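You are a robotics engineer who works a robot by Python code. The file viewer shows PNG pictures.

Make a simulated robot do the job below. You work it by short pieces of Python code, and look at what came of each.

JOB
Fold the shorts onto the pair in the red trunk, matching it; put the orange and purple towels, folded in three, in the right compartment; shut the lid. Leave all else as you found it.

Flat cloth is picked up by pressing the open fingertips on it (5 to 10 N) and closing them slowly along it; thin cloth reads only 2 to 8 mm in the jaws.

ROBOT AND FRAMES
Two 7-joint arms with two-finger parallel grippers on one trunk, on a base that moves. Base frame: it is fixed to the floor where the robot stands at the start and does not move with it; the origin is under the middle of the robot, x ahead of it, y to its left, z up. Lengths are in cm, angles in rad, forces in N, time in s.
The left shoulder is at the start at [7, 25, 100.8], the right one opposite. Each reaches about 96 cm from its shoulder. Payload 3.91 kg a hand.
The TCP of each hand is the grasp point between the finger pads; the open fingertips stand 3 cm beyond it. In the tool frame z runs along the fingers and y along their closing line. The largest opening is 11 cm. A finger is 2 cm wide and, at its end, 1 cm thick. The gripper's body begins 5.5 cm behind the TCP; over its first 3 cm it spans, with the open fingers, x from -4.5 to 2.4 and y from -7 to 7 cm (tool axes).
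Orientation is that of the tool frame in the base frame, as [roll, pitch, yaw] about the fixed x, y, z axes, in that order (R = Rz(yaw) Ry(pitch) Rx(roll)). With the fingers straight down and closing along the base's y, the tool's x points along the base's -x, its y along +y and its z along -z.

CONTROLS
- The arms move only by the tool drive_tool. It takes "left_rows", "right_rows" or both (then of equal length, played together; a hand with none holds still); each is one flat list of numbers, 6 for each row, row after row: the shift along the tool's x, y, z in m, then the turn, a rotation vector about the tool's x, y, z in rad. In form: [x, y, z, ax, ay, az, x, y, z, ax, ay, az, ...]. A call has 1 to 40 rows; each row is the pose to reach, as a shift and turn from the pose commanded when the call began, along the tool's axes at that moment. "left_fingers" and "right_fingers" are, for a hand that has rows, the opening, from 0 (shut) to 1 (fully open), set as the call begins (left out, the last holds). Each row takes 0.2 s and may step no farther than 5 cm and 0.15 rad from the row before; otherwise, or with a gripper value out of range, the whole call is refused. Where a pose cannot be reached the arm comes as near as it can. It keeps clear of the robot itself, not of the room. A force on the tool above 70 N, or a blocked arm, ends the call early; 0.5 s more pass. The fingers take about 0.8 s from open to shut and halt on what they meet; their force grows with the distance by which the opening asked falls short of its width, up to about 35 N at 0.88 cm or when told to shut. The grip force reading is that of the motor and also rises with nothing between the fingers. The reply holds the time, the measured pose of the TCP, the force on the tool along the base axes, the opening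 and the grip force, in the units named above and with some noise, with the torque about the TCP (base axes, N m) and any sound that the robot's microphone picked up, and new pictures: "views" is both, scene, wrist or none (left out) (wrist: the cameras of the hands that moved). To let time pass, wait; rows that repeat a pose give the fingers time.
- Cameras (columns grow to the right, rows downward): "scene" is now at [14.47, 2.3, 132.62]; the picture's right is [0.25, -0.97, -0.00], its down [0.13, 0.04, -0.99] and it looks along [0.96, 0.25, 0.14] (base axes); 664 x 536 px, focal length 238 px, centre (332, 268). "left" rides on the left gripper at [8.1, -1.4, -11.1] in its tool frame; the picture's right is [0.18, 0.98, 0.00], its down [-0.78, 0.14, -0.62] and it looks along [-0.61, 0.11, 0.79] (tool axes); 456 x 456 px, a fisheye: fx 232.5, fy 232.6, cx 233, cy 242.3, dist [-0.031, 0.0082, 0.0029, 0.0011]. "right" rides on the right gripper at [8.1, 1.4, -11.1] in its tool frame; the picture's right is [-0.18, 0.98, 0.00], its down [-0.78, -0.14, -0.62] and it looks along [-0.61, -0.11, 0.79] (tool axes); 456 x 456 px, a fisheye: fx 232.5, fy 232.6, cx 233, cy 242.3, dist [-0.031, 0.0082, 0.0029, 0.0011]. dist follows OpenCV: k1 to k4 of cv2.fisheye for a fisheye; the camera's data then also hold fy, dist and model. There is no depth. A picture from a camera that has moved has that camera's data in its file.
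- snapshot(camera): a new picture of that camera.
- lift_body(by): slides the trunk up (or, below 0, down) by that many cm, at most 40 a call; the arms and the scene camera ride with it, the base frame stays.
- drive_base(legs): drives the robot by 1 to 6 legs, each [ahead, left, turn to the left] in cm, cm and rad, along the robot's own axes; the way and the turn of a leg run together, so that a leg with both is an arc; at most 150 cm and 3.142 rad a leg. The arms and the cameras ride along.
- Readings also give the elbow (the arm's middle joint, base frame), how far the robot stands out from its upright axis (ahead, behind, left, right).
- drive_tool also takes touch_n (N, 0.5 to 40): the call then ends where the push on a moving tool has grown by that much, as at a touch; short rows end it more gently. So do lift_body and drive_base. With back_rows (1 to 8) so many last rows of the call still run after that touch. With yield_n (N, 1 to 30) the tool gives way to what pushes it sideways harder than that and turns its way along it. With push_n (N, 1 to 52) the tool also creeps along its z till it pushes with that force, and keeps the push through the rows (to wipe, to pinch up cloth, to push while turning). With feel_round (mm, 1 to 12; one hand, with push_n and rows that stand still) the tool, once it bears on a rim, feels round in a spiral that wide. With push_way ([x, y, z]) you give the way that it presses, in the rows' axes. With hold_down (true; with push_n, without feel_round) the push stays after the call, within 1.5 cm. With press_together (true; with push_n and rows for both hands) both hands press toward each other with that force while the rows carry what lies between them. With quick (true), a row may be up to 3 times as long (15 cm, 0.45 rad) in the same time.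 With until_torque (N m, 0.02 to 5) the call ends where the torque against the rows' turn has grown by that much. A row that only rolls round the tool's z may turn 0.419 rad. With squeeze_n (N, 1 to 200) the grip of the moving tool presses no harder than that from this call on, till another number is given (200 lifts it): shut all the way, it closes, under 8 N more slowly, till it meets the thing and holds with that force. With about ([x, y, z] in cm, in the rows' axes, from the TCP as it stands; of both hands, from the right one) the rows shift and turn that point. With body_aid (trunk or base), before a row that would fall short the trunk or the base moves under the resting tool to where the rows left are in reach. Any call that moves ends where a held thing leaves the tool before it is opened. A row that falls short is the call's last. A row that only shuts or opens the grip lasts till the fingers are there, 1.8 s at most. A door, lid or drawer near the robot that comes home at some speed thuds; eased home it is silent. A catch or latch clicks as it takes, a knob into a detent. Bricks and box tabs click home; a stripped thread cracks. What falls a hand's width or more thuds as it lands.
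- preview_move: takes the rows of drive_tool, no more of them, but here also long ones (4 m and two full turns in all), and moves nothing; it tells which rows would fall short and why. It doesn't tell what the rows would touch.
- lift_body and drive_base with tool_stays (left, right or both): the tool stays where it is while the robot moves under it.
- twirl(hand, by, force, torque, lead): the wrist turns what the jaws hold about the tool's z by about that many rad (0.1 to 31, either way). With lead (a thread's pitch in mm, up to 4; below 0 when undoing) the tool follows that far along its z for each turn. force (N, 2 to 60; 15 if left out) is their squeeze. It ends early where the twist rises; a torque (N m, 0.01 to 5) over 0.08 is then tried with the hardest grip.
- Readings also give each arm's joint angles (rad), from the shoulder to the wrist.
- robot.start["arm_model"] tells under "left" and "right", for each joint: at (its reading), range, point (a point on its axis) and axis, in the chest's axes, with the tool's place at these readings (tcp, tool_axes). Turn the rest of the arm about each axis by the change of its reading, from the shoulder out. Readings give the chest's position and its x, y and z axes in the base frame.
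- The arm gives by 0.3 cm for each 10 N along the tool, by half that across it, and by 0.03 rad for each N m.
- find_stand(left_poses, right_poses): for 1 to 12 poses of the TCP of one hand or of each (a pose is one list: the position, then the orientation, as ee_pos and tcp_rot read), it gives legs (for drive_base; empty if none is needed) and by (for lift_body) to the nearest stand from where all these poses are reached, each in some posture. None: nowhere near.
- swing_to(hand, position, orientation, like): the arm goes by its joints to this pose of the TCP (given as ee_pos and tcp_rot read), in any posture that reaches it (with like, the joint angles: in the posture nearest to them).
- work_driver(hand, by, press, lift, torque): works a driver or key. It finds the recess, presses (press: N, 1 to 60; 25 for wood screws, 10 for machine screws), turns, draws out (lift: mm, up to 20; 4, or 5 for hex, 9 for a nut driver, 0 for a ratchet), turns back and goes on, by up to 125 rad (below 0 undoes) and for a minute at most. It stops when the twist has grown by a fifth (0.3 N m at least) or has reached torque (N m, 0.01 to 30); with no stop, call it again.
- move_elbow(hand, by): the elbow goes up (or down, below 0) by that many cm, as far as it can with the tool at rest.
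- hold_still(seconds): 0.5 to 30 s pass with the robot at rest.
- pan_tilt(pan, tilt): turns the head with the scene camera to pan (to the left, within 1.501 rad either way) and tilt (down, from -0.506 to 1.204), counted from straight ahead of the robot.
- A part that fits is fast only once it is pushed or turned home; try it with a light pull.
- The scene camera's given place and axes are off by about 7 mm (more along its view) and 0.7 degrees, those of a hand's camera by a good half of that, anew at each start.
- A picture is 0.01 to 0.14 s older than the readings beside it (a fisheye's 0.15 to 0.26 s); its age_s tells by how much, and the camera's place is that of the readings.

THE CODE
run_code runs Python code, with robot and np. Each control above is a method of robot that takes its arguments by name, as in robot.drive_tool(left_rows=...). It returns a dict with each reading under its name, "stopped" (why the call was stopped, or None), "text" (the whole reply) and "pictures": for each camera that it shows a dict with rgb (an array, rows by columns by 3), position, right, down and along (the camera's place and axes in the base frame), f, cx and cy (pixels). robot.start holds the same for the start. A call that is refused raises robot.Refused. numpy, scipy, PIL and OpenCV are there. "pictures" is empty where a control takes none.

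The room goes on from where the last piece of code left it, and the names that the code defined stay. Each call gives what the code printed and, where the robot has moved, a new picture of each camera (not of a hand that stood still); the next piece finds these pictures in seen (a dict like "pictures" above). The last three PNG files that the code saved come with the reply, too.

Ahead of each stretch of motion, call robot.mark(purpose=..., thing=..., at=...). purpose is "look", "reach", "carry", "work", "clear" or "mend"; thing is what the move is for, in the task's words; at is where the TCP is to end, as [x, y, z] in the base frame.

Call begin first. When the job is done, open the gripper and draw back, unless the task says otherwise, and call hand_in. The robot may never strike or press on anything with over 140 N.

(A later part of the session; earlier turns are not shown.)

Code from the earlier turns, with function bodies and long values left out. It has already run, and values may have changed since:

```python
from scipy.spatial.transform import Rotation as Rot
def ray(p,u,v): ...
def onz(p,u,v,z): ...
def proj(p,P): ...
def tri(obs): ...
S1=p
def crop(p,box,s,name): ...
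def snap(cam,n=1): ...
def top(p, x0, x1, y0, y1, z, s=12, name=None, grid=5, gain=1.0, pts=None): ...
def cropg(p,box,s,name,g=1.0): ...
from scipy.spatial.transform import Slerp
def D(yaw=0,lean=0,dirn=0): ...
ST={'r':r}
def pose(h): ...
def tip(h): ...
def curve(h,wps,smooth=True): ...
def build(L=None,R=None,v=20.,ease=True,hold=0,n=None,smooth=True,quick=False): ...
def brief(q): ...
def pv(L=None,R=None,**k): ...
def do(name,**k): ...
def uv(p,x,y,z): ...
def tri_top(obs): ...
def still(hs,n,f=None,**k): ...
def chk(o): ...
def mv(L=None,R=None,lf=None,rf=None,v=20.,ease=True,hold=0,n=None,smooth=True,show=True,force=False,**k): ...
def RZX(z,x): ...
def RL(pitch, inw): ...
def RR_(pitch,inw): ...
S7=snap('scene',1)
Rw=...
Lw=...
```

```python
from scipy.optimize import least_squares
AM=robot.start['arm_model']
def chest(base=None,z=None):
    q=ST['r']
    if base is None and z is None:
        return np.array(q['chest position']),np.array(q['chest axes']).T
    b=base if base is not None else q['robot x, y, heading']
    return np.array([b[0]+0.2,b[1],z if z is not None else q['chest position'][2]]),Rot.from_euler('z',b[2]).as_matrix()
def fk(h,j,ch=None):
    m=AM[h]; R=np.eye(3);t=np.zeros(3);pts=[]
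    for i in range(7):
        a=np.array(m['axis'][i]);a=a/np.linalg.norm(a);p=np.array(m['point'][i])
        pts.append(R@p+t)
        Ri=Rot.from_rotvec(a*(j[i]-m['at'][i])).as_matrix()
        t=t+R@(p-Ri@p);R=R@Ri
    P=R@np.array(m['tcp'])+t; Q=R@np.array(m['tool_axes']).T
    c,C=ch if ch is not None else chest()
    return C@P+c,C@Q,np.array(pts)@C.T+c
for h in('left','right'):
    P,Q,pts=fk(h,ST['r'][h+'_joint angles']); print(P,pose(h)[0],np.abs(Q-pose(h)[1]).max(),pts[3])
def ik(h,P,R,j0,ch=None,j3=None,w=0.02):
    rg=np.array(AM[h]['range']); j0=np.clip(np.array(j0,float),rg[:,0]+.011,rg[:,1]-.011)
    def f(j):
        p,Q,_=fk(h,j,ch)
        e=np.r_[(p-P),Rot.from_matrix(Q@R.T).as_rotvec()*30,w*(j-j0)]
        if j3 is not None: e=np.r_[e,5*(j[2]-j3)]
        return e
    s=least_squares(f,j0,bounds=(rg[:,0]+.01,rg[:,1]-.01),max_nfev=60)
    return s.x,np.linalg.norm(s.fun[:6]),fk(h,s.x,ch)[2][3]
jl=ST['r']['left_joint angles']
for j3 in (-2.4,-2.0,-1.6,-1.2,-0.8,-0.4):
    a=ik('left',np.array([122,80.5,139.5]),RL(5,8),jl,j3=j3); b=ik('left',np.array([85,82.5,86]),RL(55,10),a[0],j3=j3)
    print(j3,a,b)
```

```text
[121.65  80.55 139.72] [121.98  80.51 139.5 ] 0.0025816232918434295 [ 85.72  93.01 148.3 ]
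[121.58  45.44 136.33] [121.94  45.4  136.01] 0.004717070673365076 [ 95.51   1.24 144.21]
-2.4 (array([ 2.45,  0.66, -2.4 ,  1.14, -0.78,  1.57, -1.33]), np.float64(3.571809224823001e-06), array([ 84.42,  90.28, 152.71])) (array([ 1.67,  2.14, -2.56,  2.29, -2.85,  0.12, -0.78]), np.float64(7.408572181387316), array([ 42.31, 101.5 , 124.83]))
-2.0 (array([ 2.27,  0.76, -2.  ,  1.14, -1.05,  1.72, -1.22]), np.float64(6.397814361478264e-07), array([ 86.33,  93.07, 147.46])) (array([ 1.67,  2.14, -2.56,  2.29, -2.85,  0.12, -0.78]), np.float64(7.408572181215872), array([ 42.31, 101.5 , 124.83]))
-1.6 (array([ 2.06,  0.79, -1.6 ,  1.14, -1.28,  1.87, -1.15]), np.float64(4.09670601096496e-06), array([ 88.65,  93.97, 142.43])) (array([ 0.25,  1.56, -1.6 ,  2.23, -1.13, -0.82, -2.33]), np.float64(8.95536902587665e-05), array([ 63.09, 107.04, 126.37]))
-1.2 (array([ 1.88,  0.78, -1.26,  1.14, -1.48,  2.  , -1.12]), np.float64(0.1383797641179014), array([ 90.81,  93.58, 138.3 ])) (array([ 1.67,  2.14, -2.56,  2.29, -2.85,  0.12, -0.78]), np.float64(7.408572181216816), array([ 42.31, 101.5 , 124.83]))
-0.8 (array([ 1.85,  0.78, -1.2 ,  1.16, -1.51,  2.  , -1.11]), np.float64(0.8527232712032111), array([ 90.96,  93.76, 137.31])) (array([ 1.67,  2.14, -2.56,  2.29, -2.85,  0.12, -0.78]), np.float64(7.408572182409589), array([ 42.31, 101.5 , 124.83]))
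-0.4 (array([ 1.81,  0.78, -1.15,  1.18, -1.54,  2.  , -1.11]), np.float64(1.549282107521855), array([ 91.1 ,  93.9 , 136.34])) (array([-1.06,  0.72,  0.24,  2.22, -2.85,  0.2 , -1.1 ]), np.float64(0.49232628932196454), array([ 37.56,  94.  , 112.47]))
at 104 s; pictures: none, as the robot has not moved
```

```python
pit,inw=33,22
Lw=[((133,80,135),RL(20,8)),((134,80,128.5),RL(22,8)),((125,81,121),RL(22,8)),((105,82.5,102),RL(26,12)),((90,82.5,89.5),RL(pit-3,inw-2)),((85.5,82.5,85.5),RL(pit,inw))]
robot.mark(purpose="work", thing="shorts", at=[85.5,82.5,85.5])
q=mv(Lw,Rw,v=16,views='wrist')
q=do('pan_tilt',pan=0.3,tilt=0.95)
S=snap('scene',3)
top(S,75,150,20,110,80.5,s=11,name='a.png',gain=1.4)
```

```text
left [85.39 82.43 85.73] z [ 0.5  -0.37 -0.78] y [-0.85 -0.   -0.53] F [0.7, 0.8, -0.5] w 0.31 j [ 1.56  1.76 -2.58  2.21 -2.82  0.17 -0.46] el [56.0, 106.41, 127.1]
right [88.52 48.   86.33] z [ 0.48  0.76 -0.43] y [0.67 0.   0.74] F [-0.4, 0.3, -0.3] w 0.51 j [ 1.08  0.39 -2.25  2.11 -0.61 -0.97 -2.37] el [94.39, 3.19, 109.8]
t 110.2 stopped None base [55.17, 41.92, -0.004] chest z 128.72
["left joints allow a turn about the tool's z of: [0.0, 0.0]", "right joints allow a turn about the tool's z of: [6.283, -0.873]"]
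left [85.4  82.43 85.75] z [ 0.5  -0.37 -0.78] y [-0.85 -0.   -0.53] F [0.6, 0.7, -0.4] w 0.31 j [ 1.56  1.76 -2.58  2.21 -2.82  0.17 -0.46] el [56.0, 106.41, 127.1]
right [88.54 48.   86.35] z [ 0.48  0.76 -0.43] y [0.67 0.   0.74] F [-0.4, 0.3, -0.4] w 0.51 j [ 1.08  0.39 -2.25  2.11 -0.61 -0.97 -2.37] el [94.39, 3.19, 109.8]
t 111.6 stopped None base [55.17, 41.92, -0.004] chest z 128.72
at 112 s; pictures: scene, right, left, a.png
```

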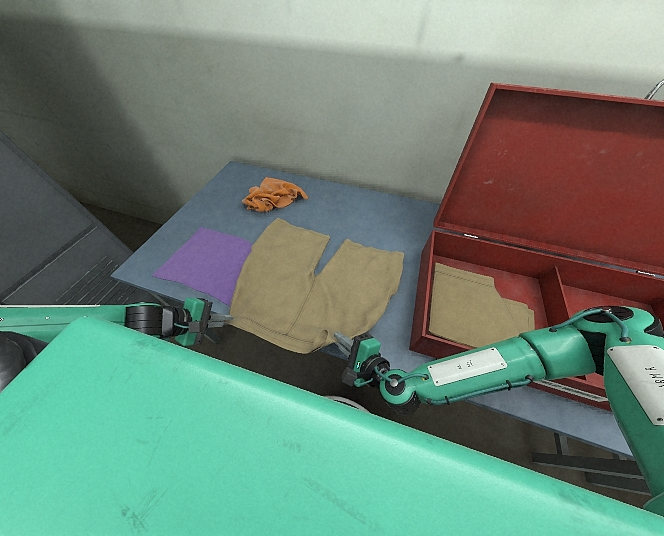

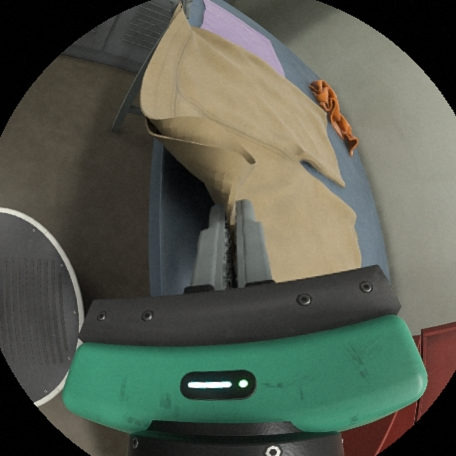

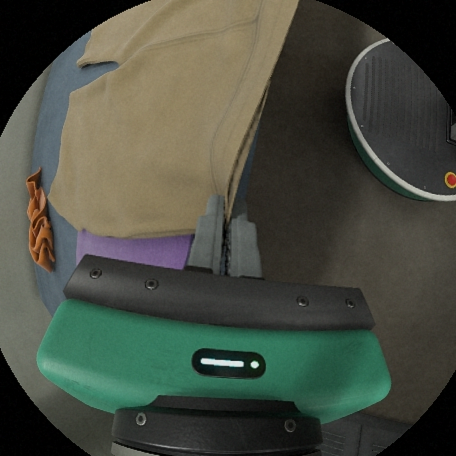

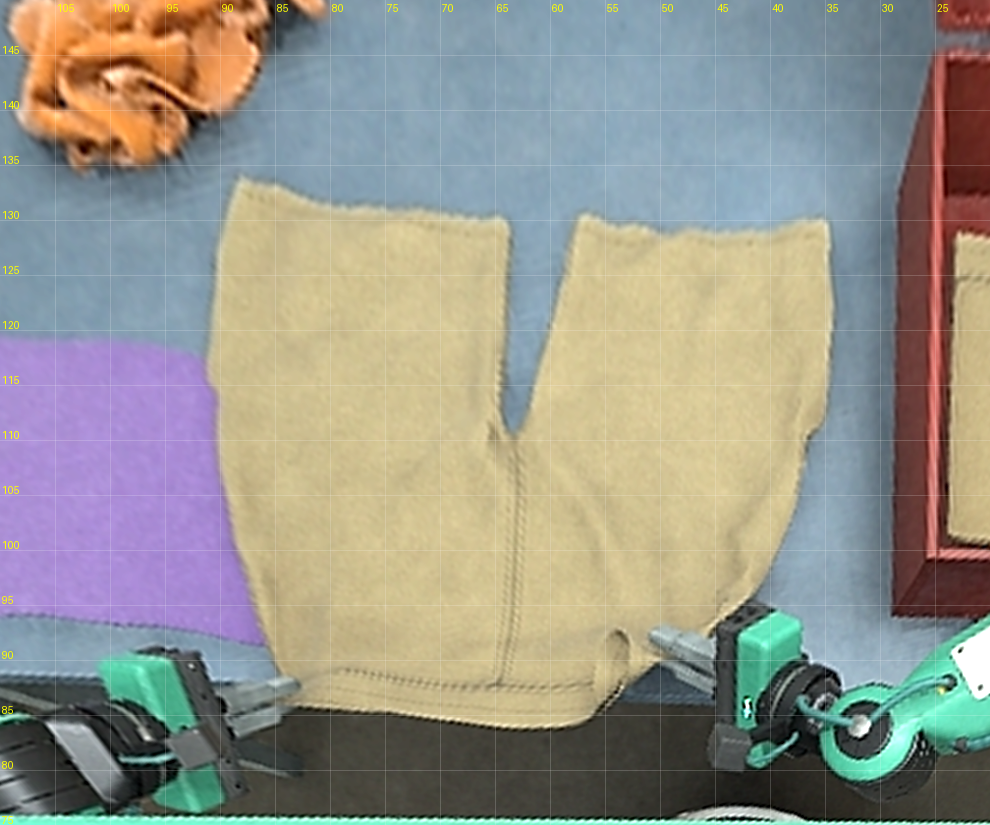

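```python
pl,Rl=pose('left');pr,Rr=pose('right')
robot.mark(purpose="clear", thing="shorts", at=[84,41,89])
Lw=[(pl+[0,0.3,0.3],RL(31,22)),((84.5,85,91),RL(24,20)),((90,86,100),RL(18,12))]
Rw=[(pr+[-1,-1.0,0],RR_(50,56)),((85,43,87.5),RR_(52,56)),((83,41,90),RR_(52,50))]
pv(Lw,Rw)
q=mv(R=[(pr+[-0.7,-0.8,0],RR_(51,57))],n=3,show=False)
q=mv([(pl,Rl)]+Lw[1:],[(pr+[-1,-1.0,0],RR_(51,57))]+Rw[1:],lf=0.3,rf=0.35,v=10,views='both')
S=snap('scene',3)
top(S,75,150,20,110,80.5,s=11,name='a.png',gain=1.4)
```

```text
every row is in reach
left [89.88 85.92 99.96] z [ 0.31 -0.21 -0.93] y [-0.95 -0.   -0.32] F [0.1, 1.1, -0.2] w 3.3 j [ 0.97  1.85 -1.47  2.35 -1.78  0.74 -1.05] el [54.8, 105.91, 134.2]
right [82.96 40.96 90.08] z [ 0.5   0.77 -0.4 ] y [0.62 0.   0.79] F [-0.3, 0.1, -0.1] w 3.88 j [ 0.95  0.64 -2.24  2.33 -0.79 -0.98 -2.56] el [87.89, -5.89, 108.61]
t 115.5 stopped None base [55.17, 41.92, -0.004] chest z 128.74
["left joints allow a turn about the tool's z of: [1.92, -4.014]", "right joints allow a turn about the tool's z of: [6.283, -0.698]"]
at 116 s; pictures: scene, right, left, a.png
```

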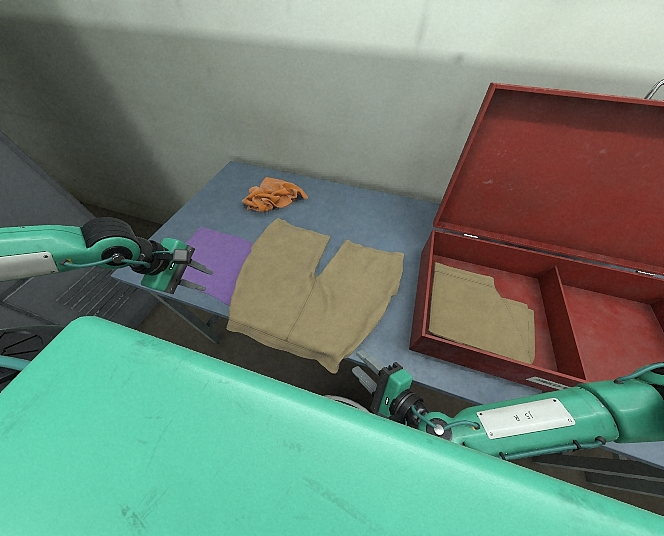

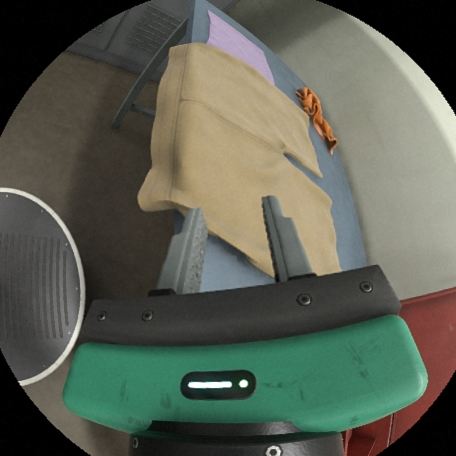

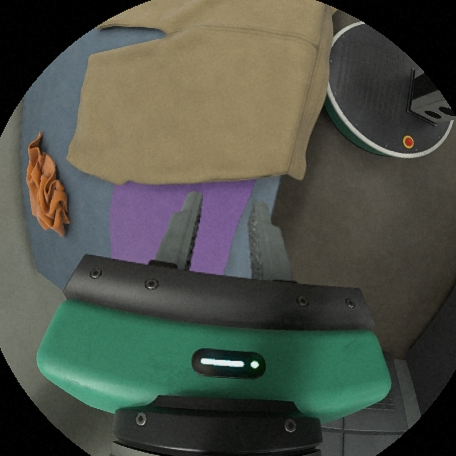

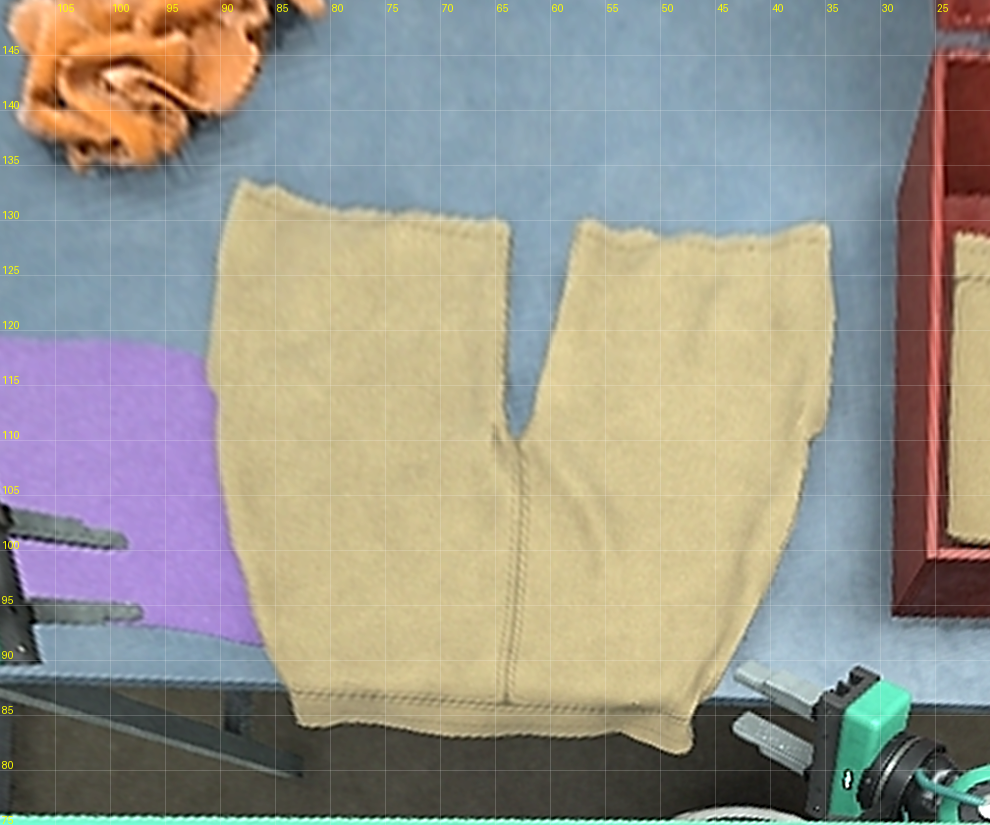

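```python
def P6(p,R): return list(map(float,p))+Rot.from_matrix(R).as_euler('xyz').tolist()
far=[((130.5,87.5,83),D(0,10,0)),((130,62,107),D(0,20,0)),((128,38,85),D(0,10,0))]
nearV=[((89.5,84,83),D(0)),((89,64,102),D(0)),((88.5,45,85),D(0))]
for nm,(Lp,Rp) in dict(opt2=(far,nearV),opt1=(nearV,far)).items():
    q=robot.find_stand(left_poses=[P6(*a) for a in Lp],right_poses=[P6(*a) for a in Rp]); print(nm,q['text'] if q else q)
def spin(R,a): return R@Rot.from_euler('z',np.radians(a)).as_matrix()
for hd in (0,30):
  R0_=D(hd,50,hd)
  nearR=[((85,81,81),spin(R0_,90)),((85,64,99),R0_),((85,48,83),spin(R0_,-90))]
  q=robot.find_stand(left_poses=[P6(*a) for a in far],right_poses=[P6(*a) for a in nearR]); print('opt2 clean',hd,q['text'] if q else q)
  R0_=D(-hd,50,-hd)
  nearL=[((85,81,81),spin(R0_,90)),((85,64,99),R0_),((85,48,83),spin(R0_,-90))]
  q=robot.find_stand(right_poses=[P6(*a) for a in far],left_poses=[P6(*a) for a in nearL]); print('opt1 clean',hd,q['text'] if q else q)
```

```text
opt2 legs: [[22.5, 37.5, 0.0], [0.0, 0.0, -1.047]]
by: 10.0
opt1 legs: [[22.5, 0.0, 0.0], [0.0, 0.0, 1.047]]
by: 0.0
opt2 clean 0 legs: None
by: None
opt1 clean 0 legs: [[15.0, -7.5, 0.0], [0.0, 0.0, 1.571]]
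by: 0.0
opt2 clean 30 legs: [[7.5, 15.0, 0.0], [0.0, 0.0, -0.524]]
by: 10.0
opt1 clean 30 legs: [[15.0, 0.0, 0.0], [0.0, 0.0, 1.047]]
by: 0.0
at 116 s; pictures: scene
```

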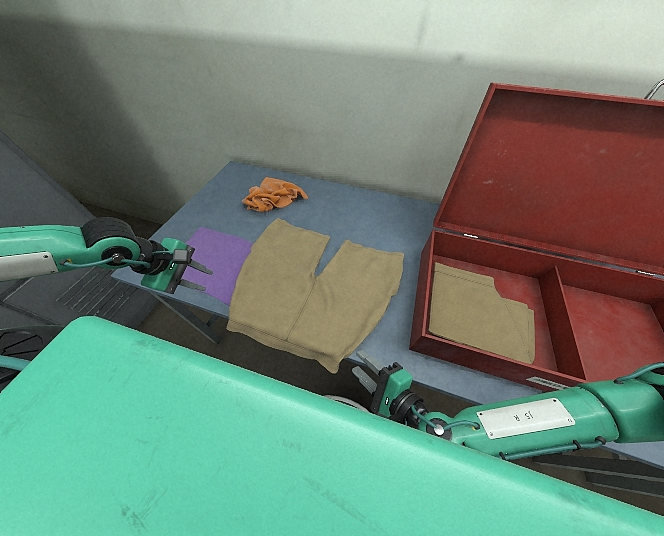

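```python
def virt(wps,b,dz):
    q=ST['r']; b0=q['robot x, y, heading']
    A=Rot.from_euler('z',b0[2]-b[2]).as_matrix()
    return [(A@(np.array(p,float)-[b[0],b[1],0])+[b0[0],b0[1],-dz],A@R) for p,R in wps]
def rowsabs(h,wps,sub=3):
    p0,R0=pose(h); out=[];pp,Rp=p0,R0
    for p,R in wps:
        sl=Slerp([0,1],Rot.from_matrix(np.array([Rp,R])))
        for t in np.arange(1,sub+1)/sub:
            P=pp+(np.array(p)-pp)*t; Q=sl(t).as_matrix()
            out.append(np.r_[(P-p0)@R0/100,Rot.from_matrix(R0.T@Q).as_rotvec()])
        pp,Rp=np.array(p,float),R
    return np.array(out)
def pvv(h,wps,b,dz,sub=1):
    t=robot.preview_move(**{h+'_rows':rowsabs(h,virt(wps,b,dz),sub).ravel().tolist()})['text']
    return t
def short(t): return 'OK' if 'every row' in t else t[t.find('row'):][:95]
farL=[((110,87,100),D(45,10,0)),((130.5,87.5,83),D(0,10,0)),((130,78,101),D(0,15,0)),((130,62,107),D(0,20,0)),((129,46,101),D(0,15,0)),((128,38,85),D(0,10,0))]
for b,dz in [((55,42,0),-10),((55,42,0),0),((58,52,-0.2),0),((58,52,-0.2),-10),((62,57,-0.52),0),((62,57,-0.52),10),((55,60,-0.3),0),((55,60,-0.3),-10)]:
    print(b,dz,'L',short(pvv('left',farL,b,dz)))
    for nm,R0_ in dict(V=D(0),V2=D(0,20,90),c45=D(45,45,45),c60=D(60,45,60)).items():
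        if nm[0]=='V': w=[((88,55,98),D(-60,20,60)),((89.5,84,95),R0_),((89.5,84,83),R0_),((89,76,97),R0_),((89,64,102),D(0)),((88.5,52,97),D(0)),((88.5,45,85),D(0))]
        else:
            Rm=R0_@Rot.from_euler('z',np.pi).as_matrix() if False else R0_
            w=[((85,55,95),D(-60,40,60)),((83,79,86),spin(Rm,90)),((85,81,81),spin(Rm,90)),((85,76,94),spin(Rm,45)),((85,64,99),Rm),((85,52,94),spin(Rm,-45)),((85,48,83),spin(Rm,-90))]
        print('     ',nm,short(pvv('right',w,b,dz)))
```

```text
(55, 42, 0) -10 L OK
      V row 2, 3, 4, 5, 6, 7 (row 2: joint 7 at its end (1 is at the shoulder); short by 27.1 cm and 1.
      V2 row 2, 3, 4, 5, 6, 7 (row 2: joint 7 at its end (1 is at the shoulder); short by 25.4 cm and 0.
      c45 row 2, 3, 4, 5, 6, 7 (row 2: joint 2, 7 at its end (1 is at the shoulder); short by 5.9 cm and 
      c60 row 2, 3, 4, 5, 6, 7 (row 2: joint 2, 7 at its end (1 is at the shoulder); short by 5.7 cm and 
(55, 42, 0) 0 L OK
      V row 2, 3, 4, 5, 6, 7 (row 2: the arm would meet the robot's body; short by 23.7 cm and 0.908 ra
      V2 row 2, 3, 4, 5, 6, 7 (row 2: the arm would meet the robot's body; short by 21.3 cm and 0.768 ra
      c45 row 2, 3, 4, 5, 6, 7 (row 2: the arm would meet the robot's body; short by 7.5 cm and 0.122 rad
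      c60 row 2, 3, 4, 5, 6, 7 (row 2: the arm would meet the robot's body; short by 6.2 cm and 0.122 rad
(58, 52, -0.2) 0 L OK
      V row 2, 3, 4, 5, 6, 7 (row 2: the arm would meet the robot's body; short by 23.0 cm and 0.873 ra
      V2 row 2, 3, 4, 5, 6, 7 (row 2: the arm would meet the robot's body; short by 19.9 cm and 0.716 ra
      c45 row 2, 3, 4, 5, 6, 7 (row 2: the arm would meet the robot's body; short by 5.0 cm and 0.087 rad
      c60 row 2, 3, 4, 5, 6, 7 (row 2: the arm would meet the robot's body; short by 4.7 cm and 0.087 rad
(58, 52, -0.2) -10 L OK
      V row 2, 3, 4, 5, 6, 7 (row 2: the arm would meet the robot's body; short by 26.3 cm and 1.012 ra
      V2 row 2, 3, 4, 5, 6, 7 (row 2: the arm would meet the robot's body; short by 23.7 cm and 0.873 ra
      c45 row 1, 2, 3, 4, 5, 6, 7 (row 1: joint 4 at its end (1 is at the shoulder); short by 7.8 cm and 
      c60 row 1, 2, 3, 4, 5, 6, 7 (row 1: joint 4 at its end (1 is at the shoulder); short by 7.8 cm and 
(62, 57, -0.52) 0 L OK
      V row 2, 3, 4, 5, 6, 7 (row 2: the arm would meet the robot's body; short by 29.0 cm and 1.117 ra
      V2 row 2, 3, 4, 5, 6, 7 (row 2: the arm would meet the robot's body; short by 29.0 cm and 1.065 ra
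      c45 row 1, 2, 3, 4, 5, 6, 7 (row 1: the arm would meet the robot's body; short by 2.5 cm and 0.14 r
      c60 row 1, 2, 3, 4, 5, 6, 7 (row 1: the arm would meet the robot's body; short by 2.5 cm and 0.14 r
(62, 57, -0.52) 10 L OK
      V row 2, 3, 4, 5, 6, 7 (row 2: joint 2, 7 at its end (1 is at the shoulder); short by 25.6 cm and
      V2 row 2, 3, 4, 5, 6, 7 (row 2: joint 2, 7 at its end (1 is at the shoulder); short by 24.3 cm and
      c45 row 2, 3, 4, 5, 6, 7 (row 2: the arm would meet the robot's body; short by 9.2 cm and 0.157 rad
      c60 row 2, 3, 4, 5, 6 (row 2: the arm would meet the robot's body; short by 9.2 cm and 0.192 rad; a
(55, 60, -0.3) 0 L OK
      V row 2, 3, 4, 5, 6, 7 (row 2: the arm would meet the robot's body; short by 23.1 cm and 0.89 rad
      V2 row 2, 3, 4, 5, 6, 7 (row 2: the arm would meet the robot's body; short by 19.3 cm and 0.698 ra
      c45 row 2, 3, 4, 5, 6, 7 (row 2: the arm would meet the robot's body; short by 0.8 cm and 0.017 rad
      c60 row 3, 4, 5, 6, 7 (row 3: joint 2, 7 at its end (1 is at the shoulder); short by 4.8 cm and 0.0
(55, 60, -0.3) -10 L OK
      V row 2, 3, 4, 5, 6, 7 (row 2: the arm would meet the robot's body; short by 27.1 cm and 1.03 rad
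      V2 row 2, 3, 4, 5, 6, 7 (row 2: the arm would meet the robot's body; short by 24.8 cm and 0.908 ra
      c45 row 1, 2, 3, 4, 5, 6, 7 (row 1: joint 4 at its end (1 is at the shoulder); short by 6.0 cm and 
      c60 row 1, 2, 3, 4, 5, 6, 7 (row 1: joint 4 at its end (1 is at the shoulder); short by 6.0 cm and
at 116 s; pictures: scene
```

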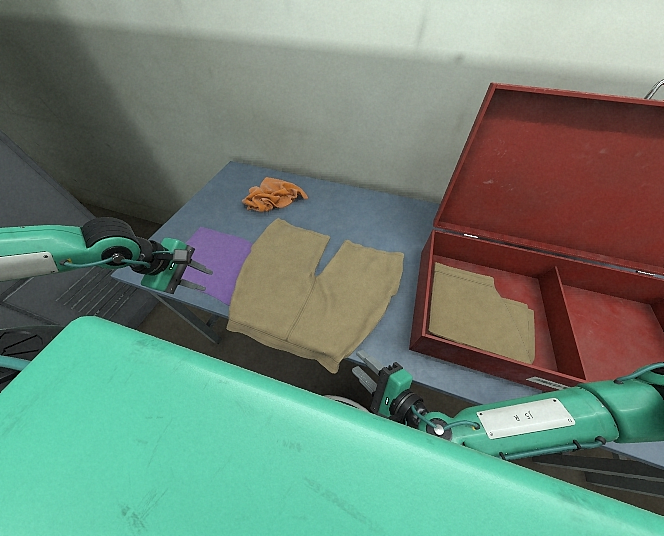

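```python
def segd(a,b,f,n=6): return min(f(a+(b-a)*t) for t in np.linspace(0,1,n))
def clear_body(h,j,ch):
    P,Q,pts=fk(h,j,ch); c,C=ch
    loc=lambda p:C.T@(p-c)
    el,wr,tc=loc(pts[3]),loc(pts[5]),loc(P)
    def dcol(p): return np.hypot(p[0],p[1])-8
    def dch(p): return np.linalg.norm(np.maximum(np.abs(p-[2,0,0])-[14,17,14],0))
    d=min(segd(el,wr,dcol),segd(wr,tc,dcol),segd(el,wr,dch),segd(wr,tc,dch))-6
    return d
def best_ik(h,P,R,ch,seeds=None):
    rg=np.array(AM[h]['range']); best=None
    seeds=seeds or [[1.3,0.4,-1.6,1.4,-1.2,1.0,0],[1.3,0.4,-1.6,1.4,-1.2,1.0,-2],[1.3,0.4,-1.6,1.4,-1.2,1.0,2],[0.6,0.5,-1.0,1.6,-0.3,-0.8,0]]
    for s in seeds:
        j,e,el=ik(h,np.array(P,float),R,s,ch,w=0.3)
        m=min((j-rg[:,0])[:6].min(),(rg[:,1]-j)[:6].min())
        sc=(-e if e>0.3 else m)
        if best is None or sc>best[0]: best=(sc,j,clear_body(h,j,ch))
    return best
sd=[[1.3,0.4,-1.6,1.4,-1.2,1.0,0]]
import itertools,time
t0=time.time()
for bx,by,th,z in itertools.product((52,58),(56,62,68),(-0.3,-0.15),(118,)):
    ch=chest((bx,by,th),z)
    a=best_ik('left',(130,87.5,83),D(90,10,0),ch,sd); b=best_ik('left',(128,38,85),D(90,20,-20),ch,sd)
    c=best_ik('right',(85,81,81),D(-45,45,45),ch,sd); c2=best_ik('right',(89.5,84,83),D(-120,15,70),ch,sd); d=best_ik('right',(85,48,83),D(-135,35,30),ch,sd)
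    print((bx,by,th,z),['%.2f/%.0f'%(k[0],k[2]) for k in (a,b,c,c2,d)])
print(time.time()-t0)
```

```text
(52, 56, -0.3, 118) ['0.76/38', '0.57/27', '0.01/4', '-4.09/9', '0.05/6']
(52, 56, -0.15, 118) ['0.73/35', '0.32/24', '0.04/5', '0.01/12', '0.01/5']
(52, 62, -0.3, 118) ['0.73/37', '0.40/25', '0.04/4', '0.01/10', '0.09/7']
(52, 62, -0.15, 118) ['0.71/34', '0.09/22', '0.01/5', '0.12/12', '0.01/6']
(52, 68, -0.3, 118) ['0.70/35', '0.16/23', '0.01/5', '0.13/10', '0.10/9']
(52, 68, -0.15, 118) ['0.69/32', '-3.01/20', '-0.31/5', '0.28/12', '0.02/7']
(58, 56, -0.3, 118) ['0.78/38', '0.63/28', '-1.10/3', '-3.65/4', '-0.61/1']
(58, 56, -0.15, 118) ['0.72/36', '0.41/25', '0.01/3', '0.01/7', '-1.51/0']
(58, 62, -0.3, 118) ['0.74/37', '0.47/26', '0.01/2', '0.01/5', '-1.17/3']
(58, 62, -0.15, 118) ['0.69/35', '0.24/24', '0.01/3', '0.10/6', '-3.85/4']
(58, 68, -0.3, 118) ['0.71/36', '0.30/24', '-0.63/1', '0.13/4', '-1.29/5']
(58, 68, -0.15, 118) ['0.67/34', '0.01/21', '0.01/2', '0.26/6', '-3.73/7']
1.7469143867492676
at 116 s; pictures: none, as the robot has not moved
```

```python
def seqv(h,items,sub=2):
    w=[]
    for wps,b,dz in items: w+=virt(wps,b,dz)
    return robot.preview_move(**{h+'_rows':rowsabs(h,w,sub).ravel().tolist()})['text']
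for bx,y1,y2,th,dz in [(48,72,46,0,-8),(48,72,46,-0.1,-8),(48,72,46,0,-16),(50,70,46,0,0),(46,72,46,-0.1,-12)]:
    b1=(bx,y1,th);b2=(bx,y2,th);dy=y1-y2
    L1=[((115,92,100),D(45,20,0)),((130,87.5,83),D(0,22,0)),((130,76,99),D(0,25,0))]
    L2=[((130,76-dy,99),D(0,25,0)),((128,38,85),D(0,25,-10))]
    out=[short(seqv('left',[(L1,b1,dz),(L2,b2,dz)]))]
    for pit in (45,55):
        R1=[((82,76,90),D(-95,pit,15)),((85,81,81),D(-90,pit,0)),((85,77,91),D(-150,pit-10,0))]
        R2=[((85,77-dy,91),D(-150,pit-10,0)),((85,48,83),D(-260,pit,0))]
        out.append(short(seqv('right',[(R1,b1,dz),(R2,b2,dz)])))
    print((bx,y1,y2,th,dz),*out,sep='\n    ')
```

```text
(48, 72, 46, 0, -8)
    OK
    OK
    row 2 (row 2: the arm would meet the robot's body; short by 2.3 cm and 0.157 rad; another postu
(48, 72, 46, -0.1, -8)
    OK
    OK
    OK
(48, 72, 46, 0, -16)
    OK
    row 1, 2, 3 (row 1: the arm would meet the robot's body; short by 1.4 cm and 0.052 rad; another
    row 1, 2, 3, 4, 5, 6, 7, 8, 9, 10 (row 1: the arm would meet the robot's body; short by 1.5 cm 
(50, 70, 46, 0, 0)
    OK
    OK
    OK
(46, 72, 46, -0.1, -12)
    OK
    OK
    OK
at 116 s; pictures: scene
```

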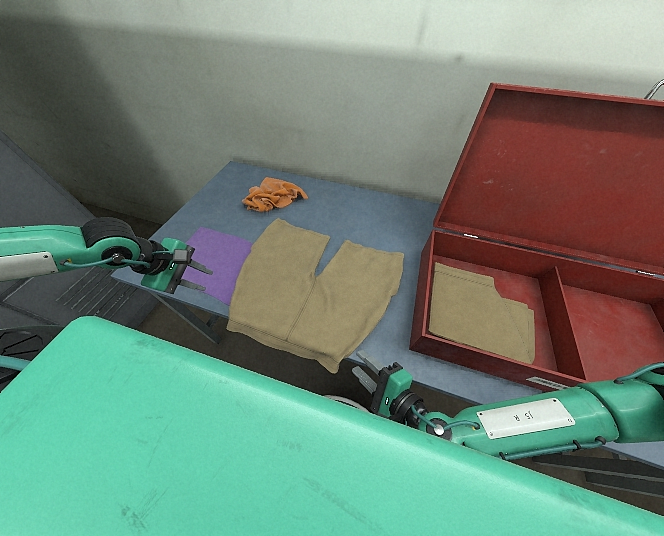

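```python
print('locker foot',onz(S1,157,325,0),onz(S1,0,428,0))
robot.mark(purpose="reach", thing="shorts (left leg and waist corner)", at=[130,87.5,83])
q=do('drive_base',legs=[[-5,28,0]])
Lw=[((108,102,103),D(55,20,-10)),((127,88,94),D(0,20,0))]
Rw=[((78,75,88),D(-92,55,35)),((79.5,81,85),D(-90,52,0))]
q=mv(Lw,Rw,lf=0.45,rf=0.45,v=18,views='both')
Ls=snap('left',3);Rs=snap('right',3)
top(Ls,112,142,72,102,80.4,s=28,name='a.png',gain=1.4,grid=2)
cropg(Rs,(90,20,370,300),3,'b.png',1.5)
```

```text
locker foot [119.89 185.9    0.  ] [ 34.66 187.5    0.  ]
left [ 85.1  114.32  99.89] z [ 0.31 -0.21 -0.93] y [-0.95  0.   -0.32] F [0.2, 0.5, -0.2] w 3.3 j [ 0.97  1.85 -1.47  2.35 -1.79  0.73 -1.05] el [50.03, 134.23, 134.21]
right [78.12 69.36 90.09] z [ 0.5   0.77 -0.4 ] y [0.62 0.   0.79] F [-0.6, -0.1, -0.2] w 3.88 j [ 0.95  0.64 -2.24  2.32 -0.79 -0.98 -2.56] el [83.08, 22.39, 108.6]
t 118.4 stopped None base [50.29, 70.44, -0.007] chest z 128.71
left [126.96  87.98  94.05] z [ 0.35 -0.   -0.94] y [ 0.  1. -0.] F [0.1, 0.5, 0.1] w 4.9 j [ 1.26  0.48 -1.49  1.23 -2.07  1.18 -2.31] el [92.2, 111.71, 117.9]
right [79.48 80.96 84.96] z [ 0.79  0.   -0.61] y [ 0.61 -0.    0.79] F [-0.4, 0.1, 0.1] w 5.0 j [ 0.64 -0.01 -1.94  1.89 -0.28 -1.98 -2.88] el [80.29, 47.49, 96.21]
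t 122.7 stopped None base [50.29, 70.43, -0.007] chest z 128.68
["left joints allow a turn about the tool's z of: [0.698, -5.76]", "right joints allow a turn about the tool's z of: [5.061, -0.873]"]
at 123 s; pictures: scene, right, left, a.png, b.png
```

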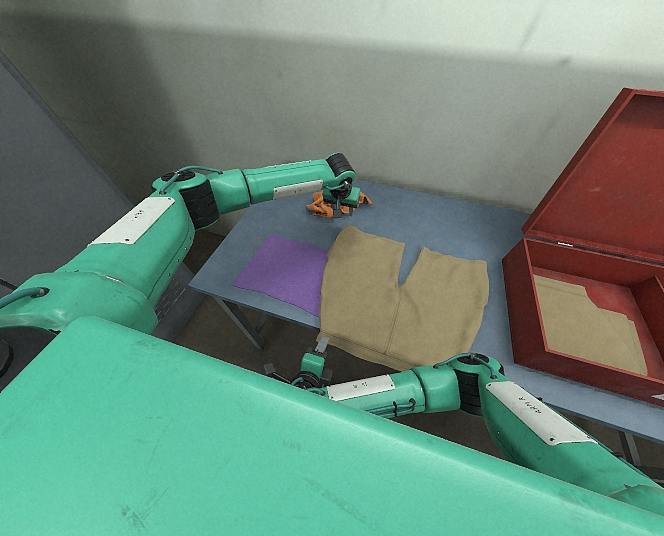

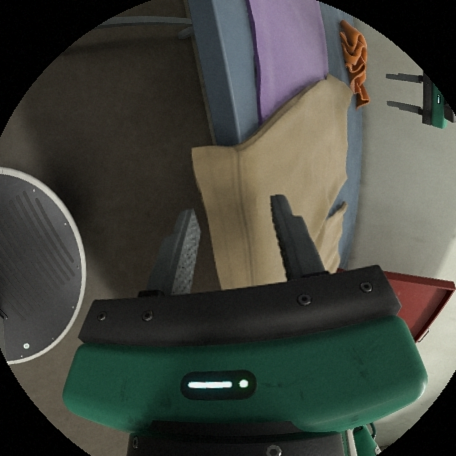

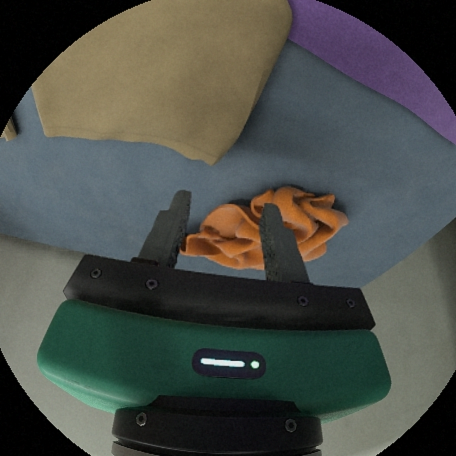

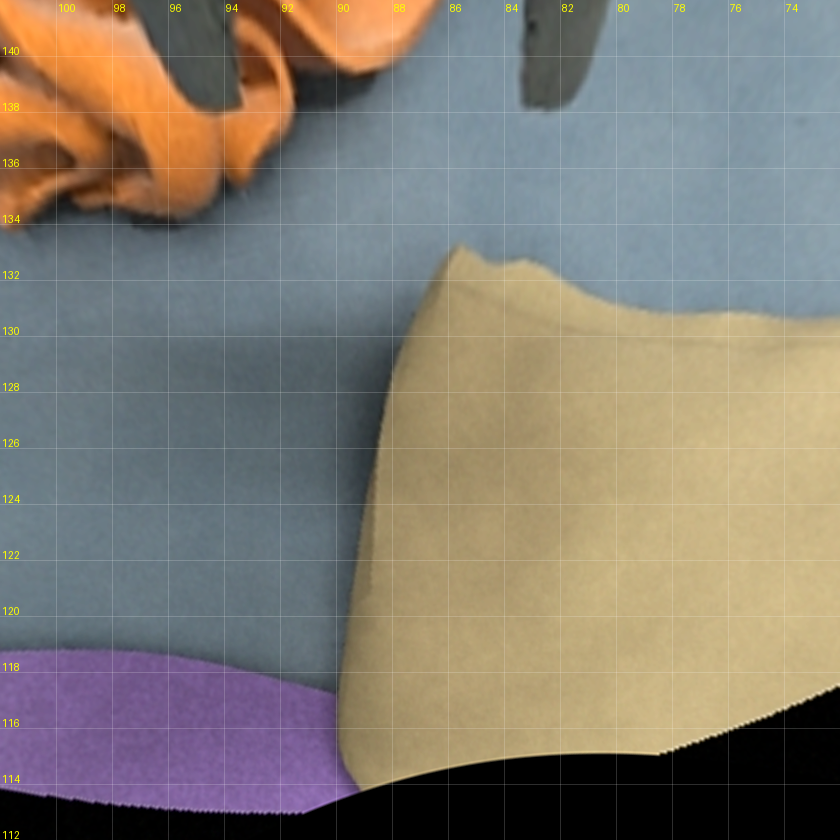

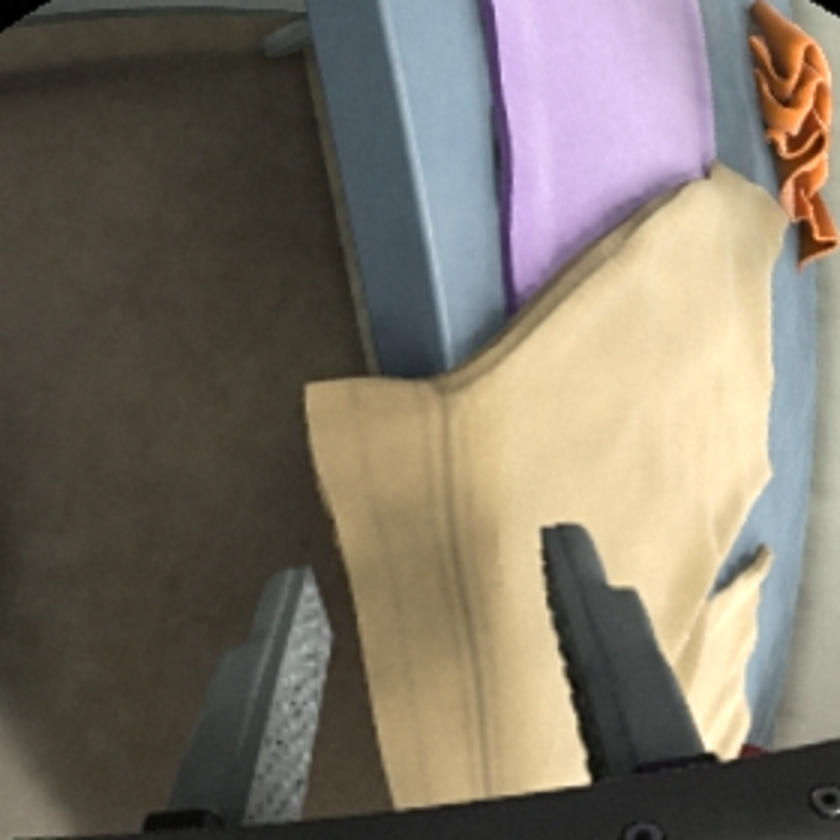

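```python
S8=snap('scene',4)
top(S8,75,145,25,105,80.5,s=12,name='a.png',gain=1.4)
print('hem corner',tri([(Ls,*uv(Ls,133.2,85.7,80.4)),(S,*uv(S,133.6,88.0,80.5))]))
print('waist corner',tri([(Rs,90+306/3,20+384/3),(S,*uv(S,84.2,82.8,80.5))]))
print('band at seam',tri([(Rs,90+440/3,20+385/3),(S,*uv(S,87.3,83.3,80.5))]))
for a,b in [(447,350),(415,170),(385,20)]: print('table edge',onz(Rs,90+a/3,20+b/3,80.2))
for a,b in [(335,520),(365,660),(392,800)]: print('waist edge',[onz(Rs,90+a/3,20+b/3,z) for z in (78,79,80)])
```

```text
hem corner (array([130.3 ,  85.83,  83.94]), [0.032064190126522424, 0.03206419012650097])
waist corner (array([85.03, 84.78, 76.88]), [0.028292427056396147, 0.028292427056416988])
band at seam (array([87.57, 83.8 , 79.72]), [0.07331591466757392, 0.07331591466759411])
table edge [87.7  84.94 80.2 ]
table edge [87.86 90.5  80.2 ]
table edge [87.99 95.35 80.2 ]
waist edge [array([83.8 , 80.84, 78.  ]), array([82.99, 81.4 , 79.  ]), array([82.18, 81.96, 80.  ])]
waist edge [array([83.4 , 75.79, 78.  ]), array([82.62, 76.69, 79.  ]), array([81.84, 77.59, 80.  ])]
waist edge [array([82.65, 69.43, 78.  ]), array([81.92, 70.75, 79.  ]), array([81.19, 72.07, 80.  ])]
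at 123 s; pictures: a.png
```

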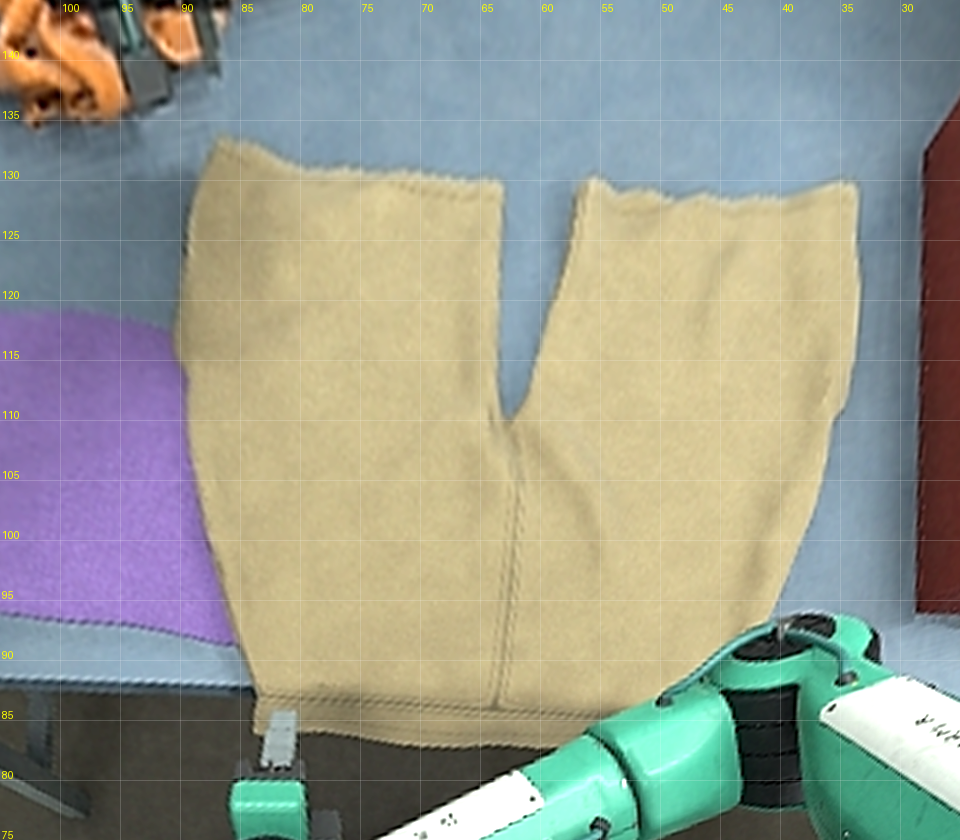

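```python
Rg=D(-90,52,0)
Lw=[((126.5,87.4,89),D(0,20,0)),((126.5,87.4,85.3),D(0,20,0))]
Rw=[((82,82,82.6),Rg),((86.0,82,80.0),Rg)]
q=mv(Lw,Rw,lf=0.48,rf=0.68,v=6,views='wrist',touch_n=6)
Rs=snap('right',1);cropg(Rs,(90,90,370,300),3,'b.png',1.5)
```

```text
left [126.54  87.43  85.27] z [ 0.34  0.   -0.94] y [0. 1. 0.] F [0.5, 0.5, -0.5] w 5.3 j [ 1.16  0.41 -1.53  1.1  -2.12  1.04 -2.31] el [91.79, 109.32, 114.02]
right [86.02 82.01 79.99] z [ 0.79  0.   -0.61] y [ 0.61 -0.    0.79] F [-0.5, 0.0, -0.2] w 7.51 j [ 0.71 -0.01 -1.94  1.7  -0.19 -1.77 -2.81] el [82.69, 47.38, 98.11]
t 127.2 stopped None base [50.29, 70.43, -0.007] chest z 128.75
["left joints allow a turn about the tool's z of: [0.698, -5.76]", "right joints allow a turn about the tool's z of: [4.712, -0.873]"]
at 127 s; pictures: scene, right, left, b.png
```

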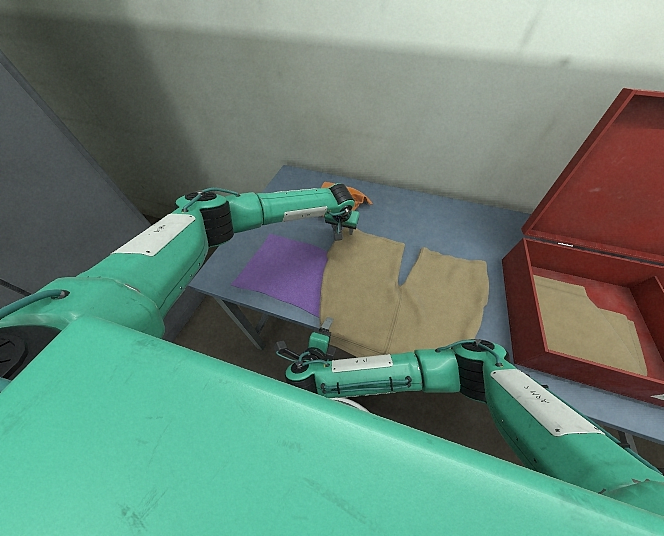

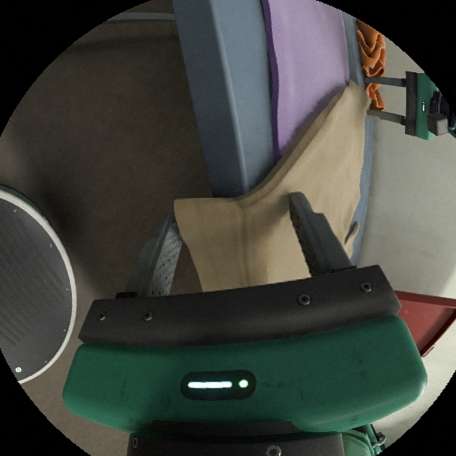

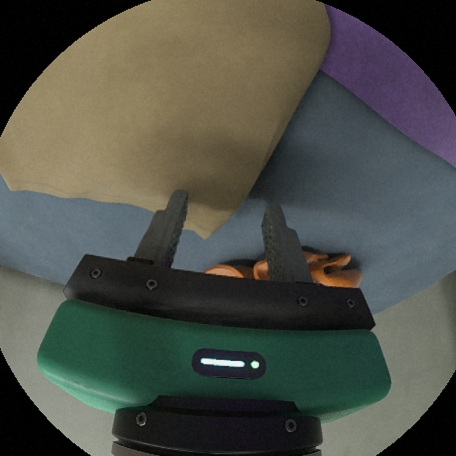

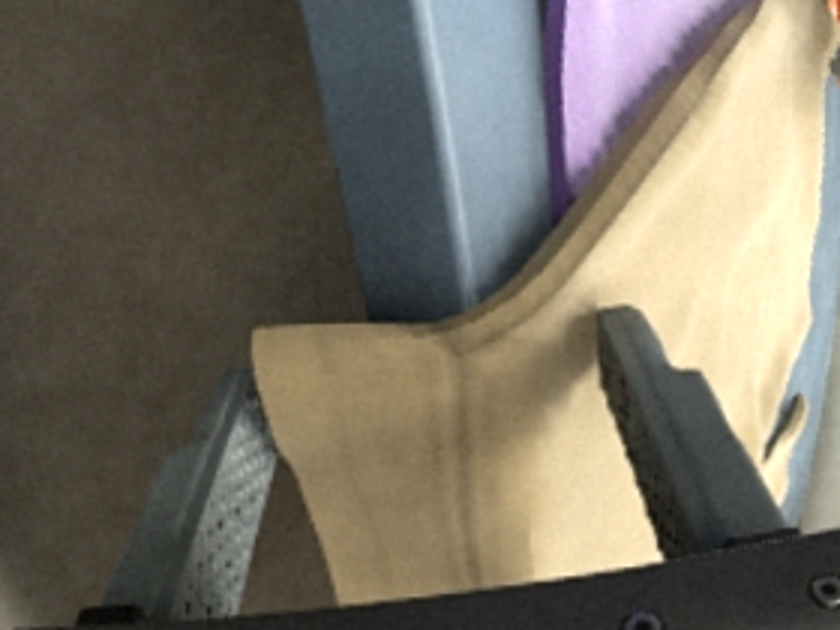

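```python
q=mv([((126.7,87.5,83.9),D(0,20,0))],[((85.6,82,84.0),Rg)],v=8,show=False)
q=mv(R=[((85.0,82,83.5),Rg)],rf=0.0,n=3,hold=2,ease=False,show=False)
print(q['right_gripper_width'],q['right_finger_force'])
q=still(['left'],3,None,push_n=7); brief(q)
q=still(['left'],5,0.0,push_n=7,views='wrist'); brief(q); print(q['left_finger_force'])
```

```text
0.54 9.2
left [126.96  87.52  83.64] z [ 0.34 -0.   -0.94] y [ 0.  1. -0.] F [-1.3, 0.9, 5.8] w 5.3 j [ 1.15  0.39 -1.53  1.04 -2.12  1.01 -2.34] el [91.8, 108.39, 113.29]
right [84.91 81.98 83.47] z [ 0.79 -0.   -0.61] y [ 0.61 -0.    0.79] F [0.5, -0.3, -0.1] w 0.44 j [ 0.8  -0.05 -1.99  1.79 -0.09 -1.88 -2.75] el [85.21, 48.69, 100.5]
t 131.9 stopped None base [50.29, 70.43, -0.007] chest z 128.71
["left joints allow a turn about the tool's z of: [0.698, -5.76]"]
left [126.94  87.4   83.74] z [ 0.34  0.   -0.94] y [-0.01  1.   -0.  ] F [-1.1, -1.1, 7.8] w 0.24 j [ 1.15  0.39 -1.53  1.04 -2.12  1.01 -2.33] el [91.91, 108.4, 113.28]
right [84.94 81.95 83.47] z [ 0.79 -0.   -0.61] y [ 0.61 -0.    0.79] F [0.9, -0.1, -0.1] w 0.44 j [ 0.8  -0.05 -1.99  1.79 -0.09 -1.88 -2.75] el [85.21, 48.69, 100.5]
t 133.5 stopped None base [50.29, 70.43, -0.007] chest z 128.7
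["left joints allow a turn about the tool's z of: [0.698, -5.76]"]
34.8
at 134 s; pictures: scene, right, left
```

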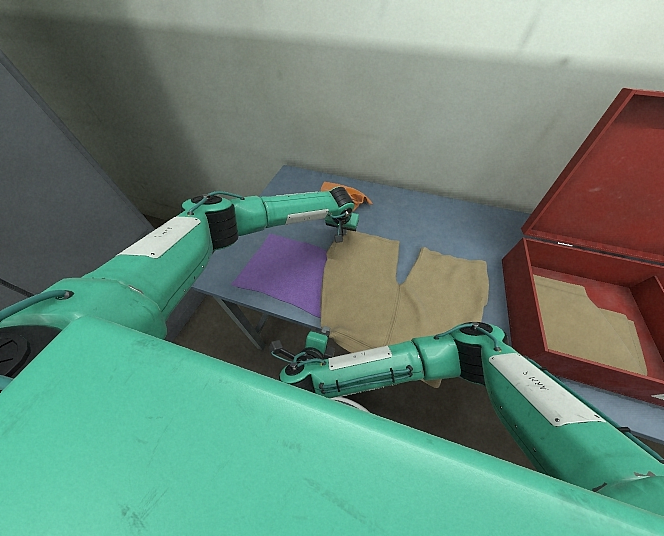

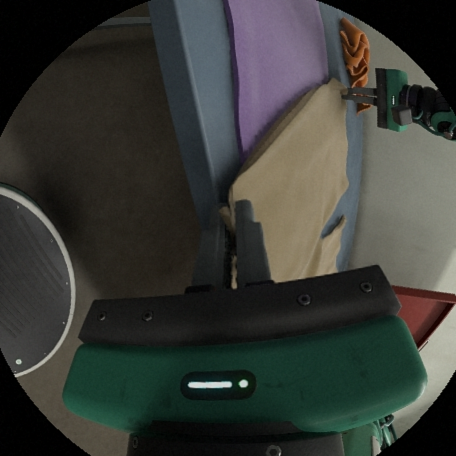

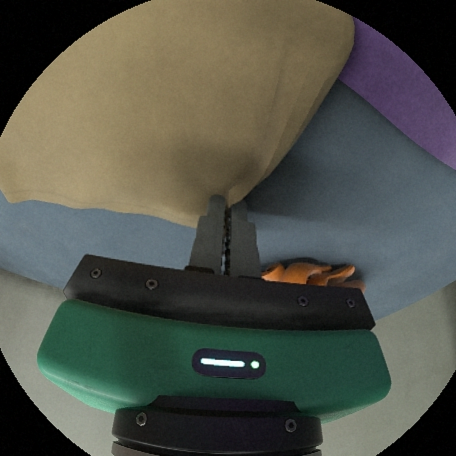

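```python
robot.mark(purpose="work", thing="shorts", at=[124,36.5,85])
Lw=[((126.5,86,90),D(0,22,0)),((125.5,77.5,99),D(0,25,0))]
Rw=[((84.5,81,88),D(-110,47,0)),((84,77.5,92.5),D(-165,40,0))]
q=mv(Lw,Rw,v=14,views='both')
print(q['right_finger_force'],q['left_finger_force'])
```

```text
left [125.41  77.57  98.56] z [ 0.42  0.   -0.91] y [0. 1. 0.] F [-1.5, 0.6, -1.0] w 0.24 j [ 1.33  0.35 -1.51  1.31 -2.16  1.25 -2.1 ] el [94.58, 106.79, 119.7]
right [84.14 77.49 92.44] z [ 0.64  0.   -0.77] y [ 0.2  -0.97  0.17] F [1.7, 0.0, -0.6] w 0.41 j [ 0.49  0.1  -1.5   2.12 -0.23 -1.99 -2.01] el [75.9, 43.31, 93.41]
t 137.6 stopped None base [50.29, 70.43, -0.007] chest z 128.7
["left joints allow a turn about the tool's z of: [1.047, -5.585]", "right joints allow a turn about the tool's z of: [2.443, -2.269]"]
35.0 35.1
at 138 s; pictures: scene, right, left
```

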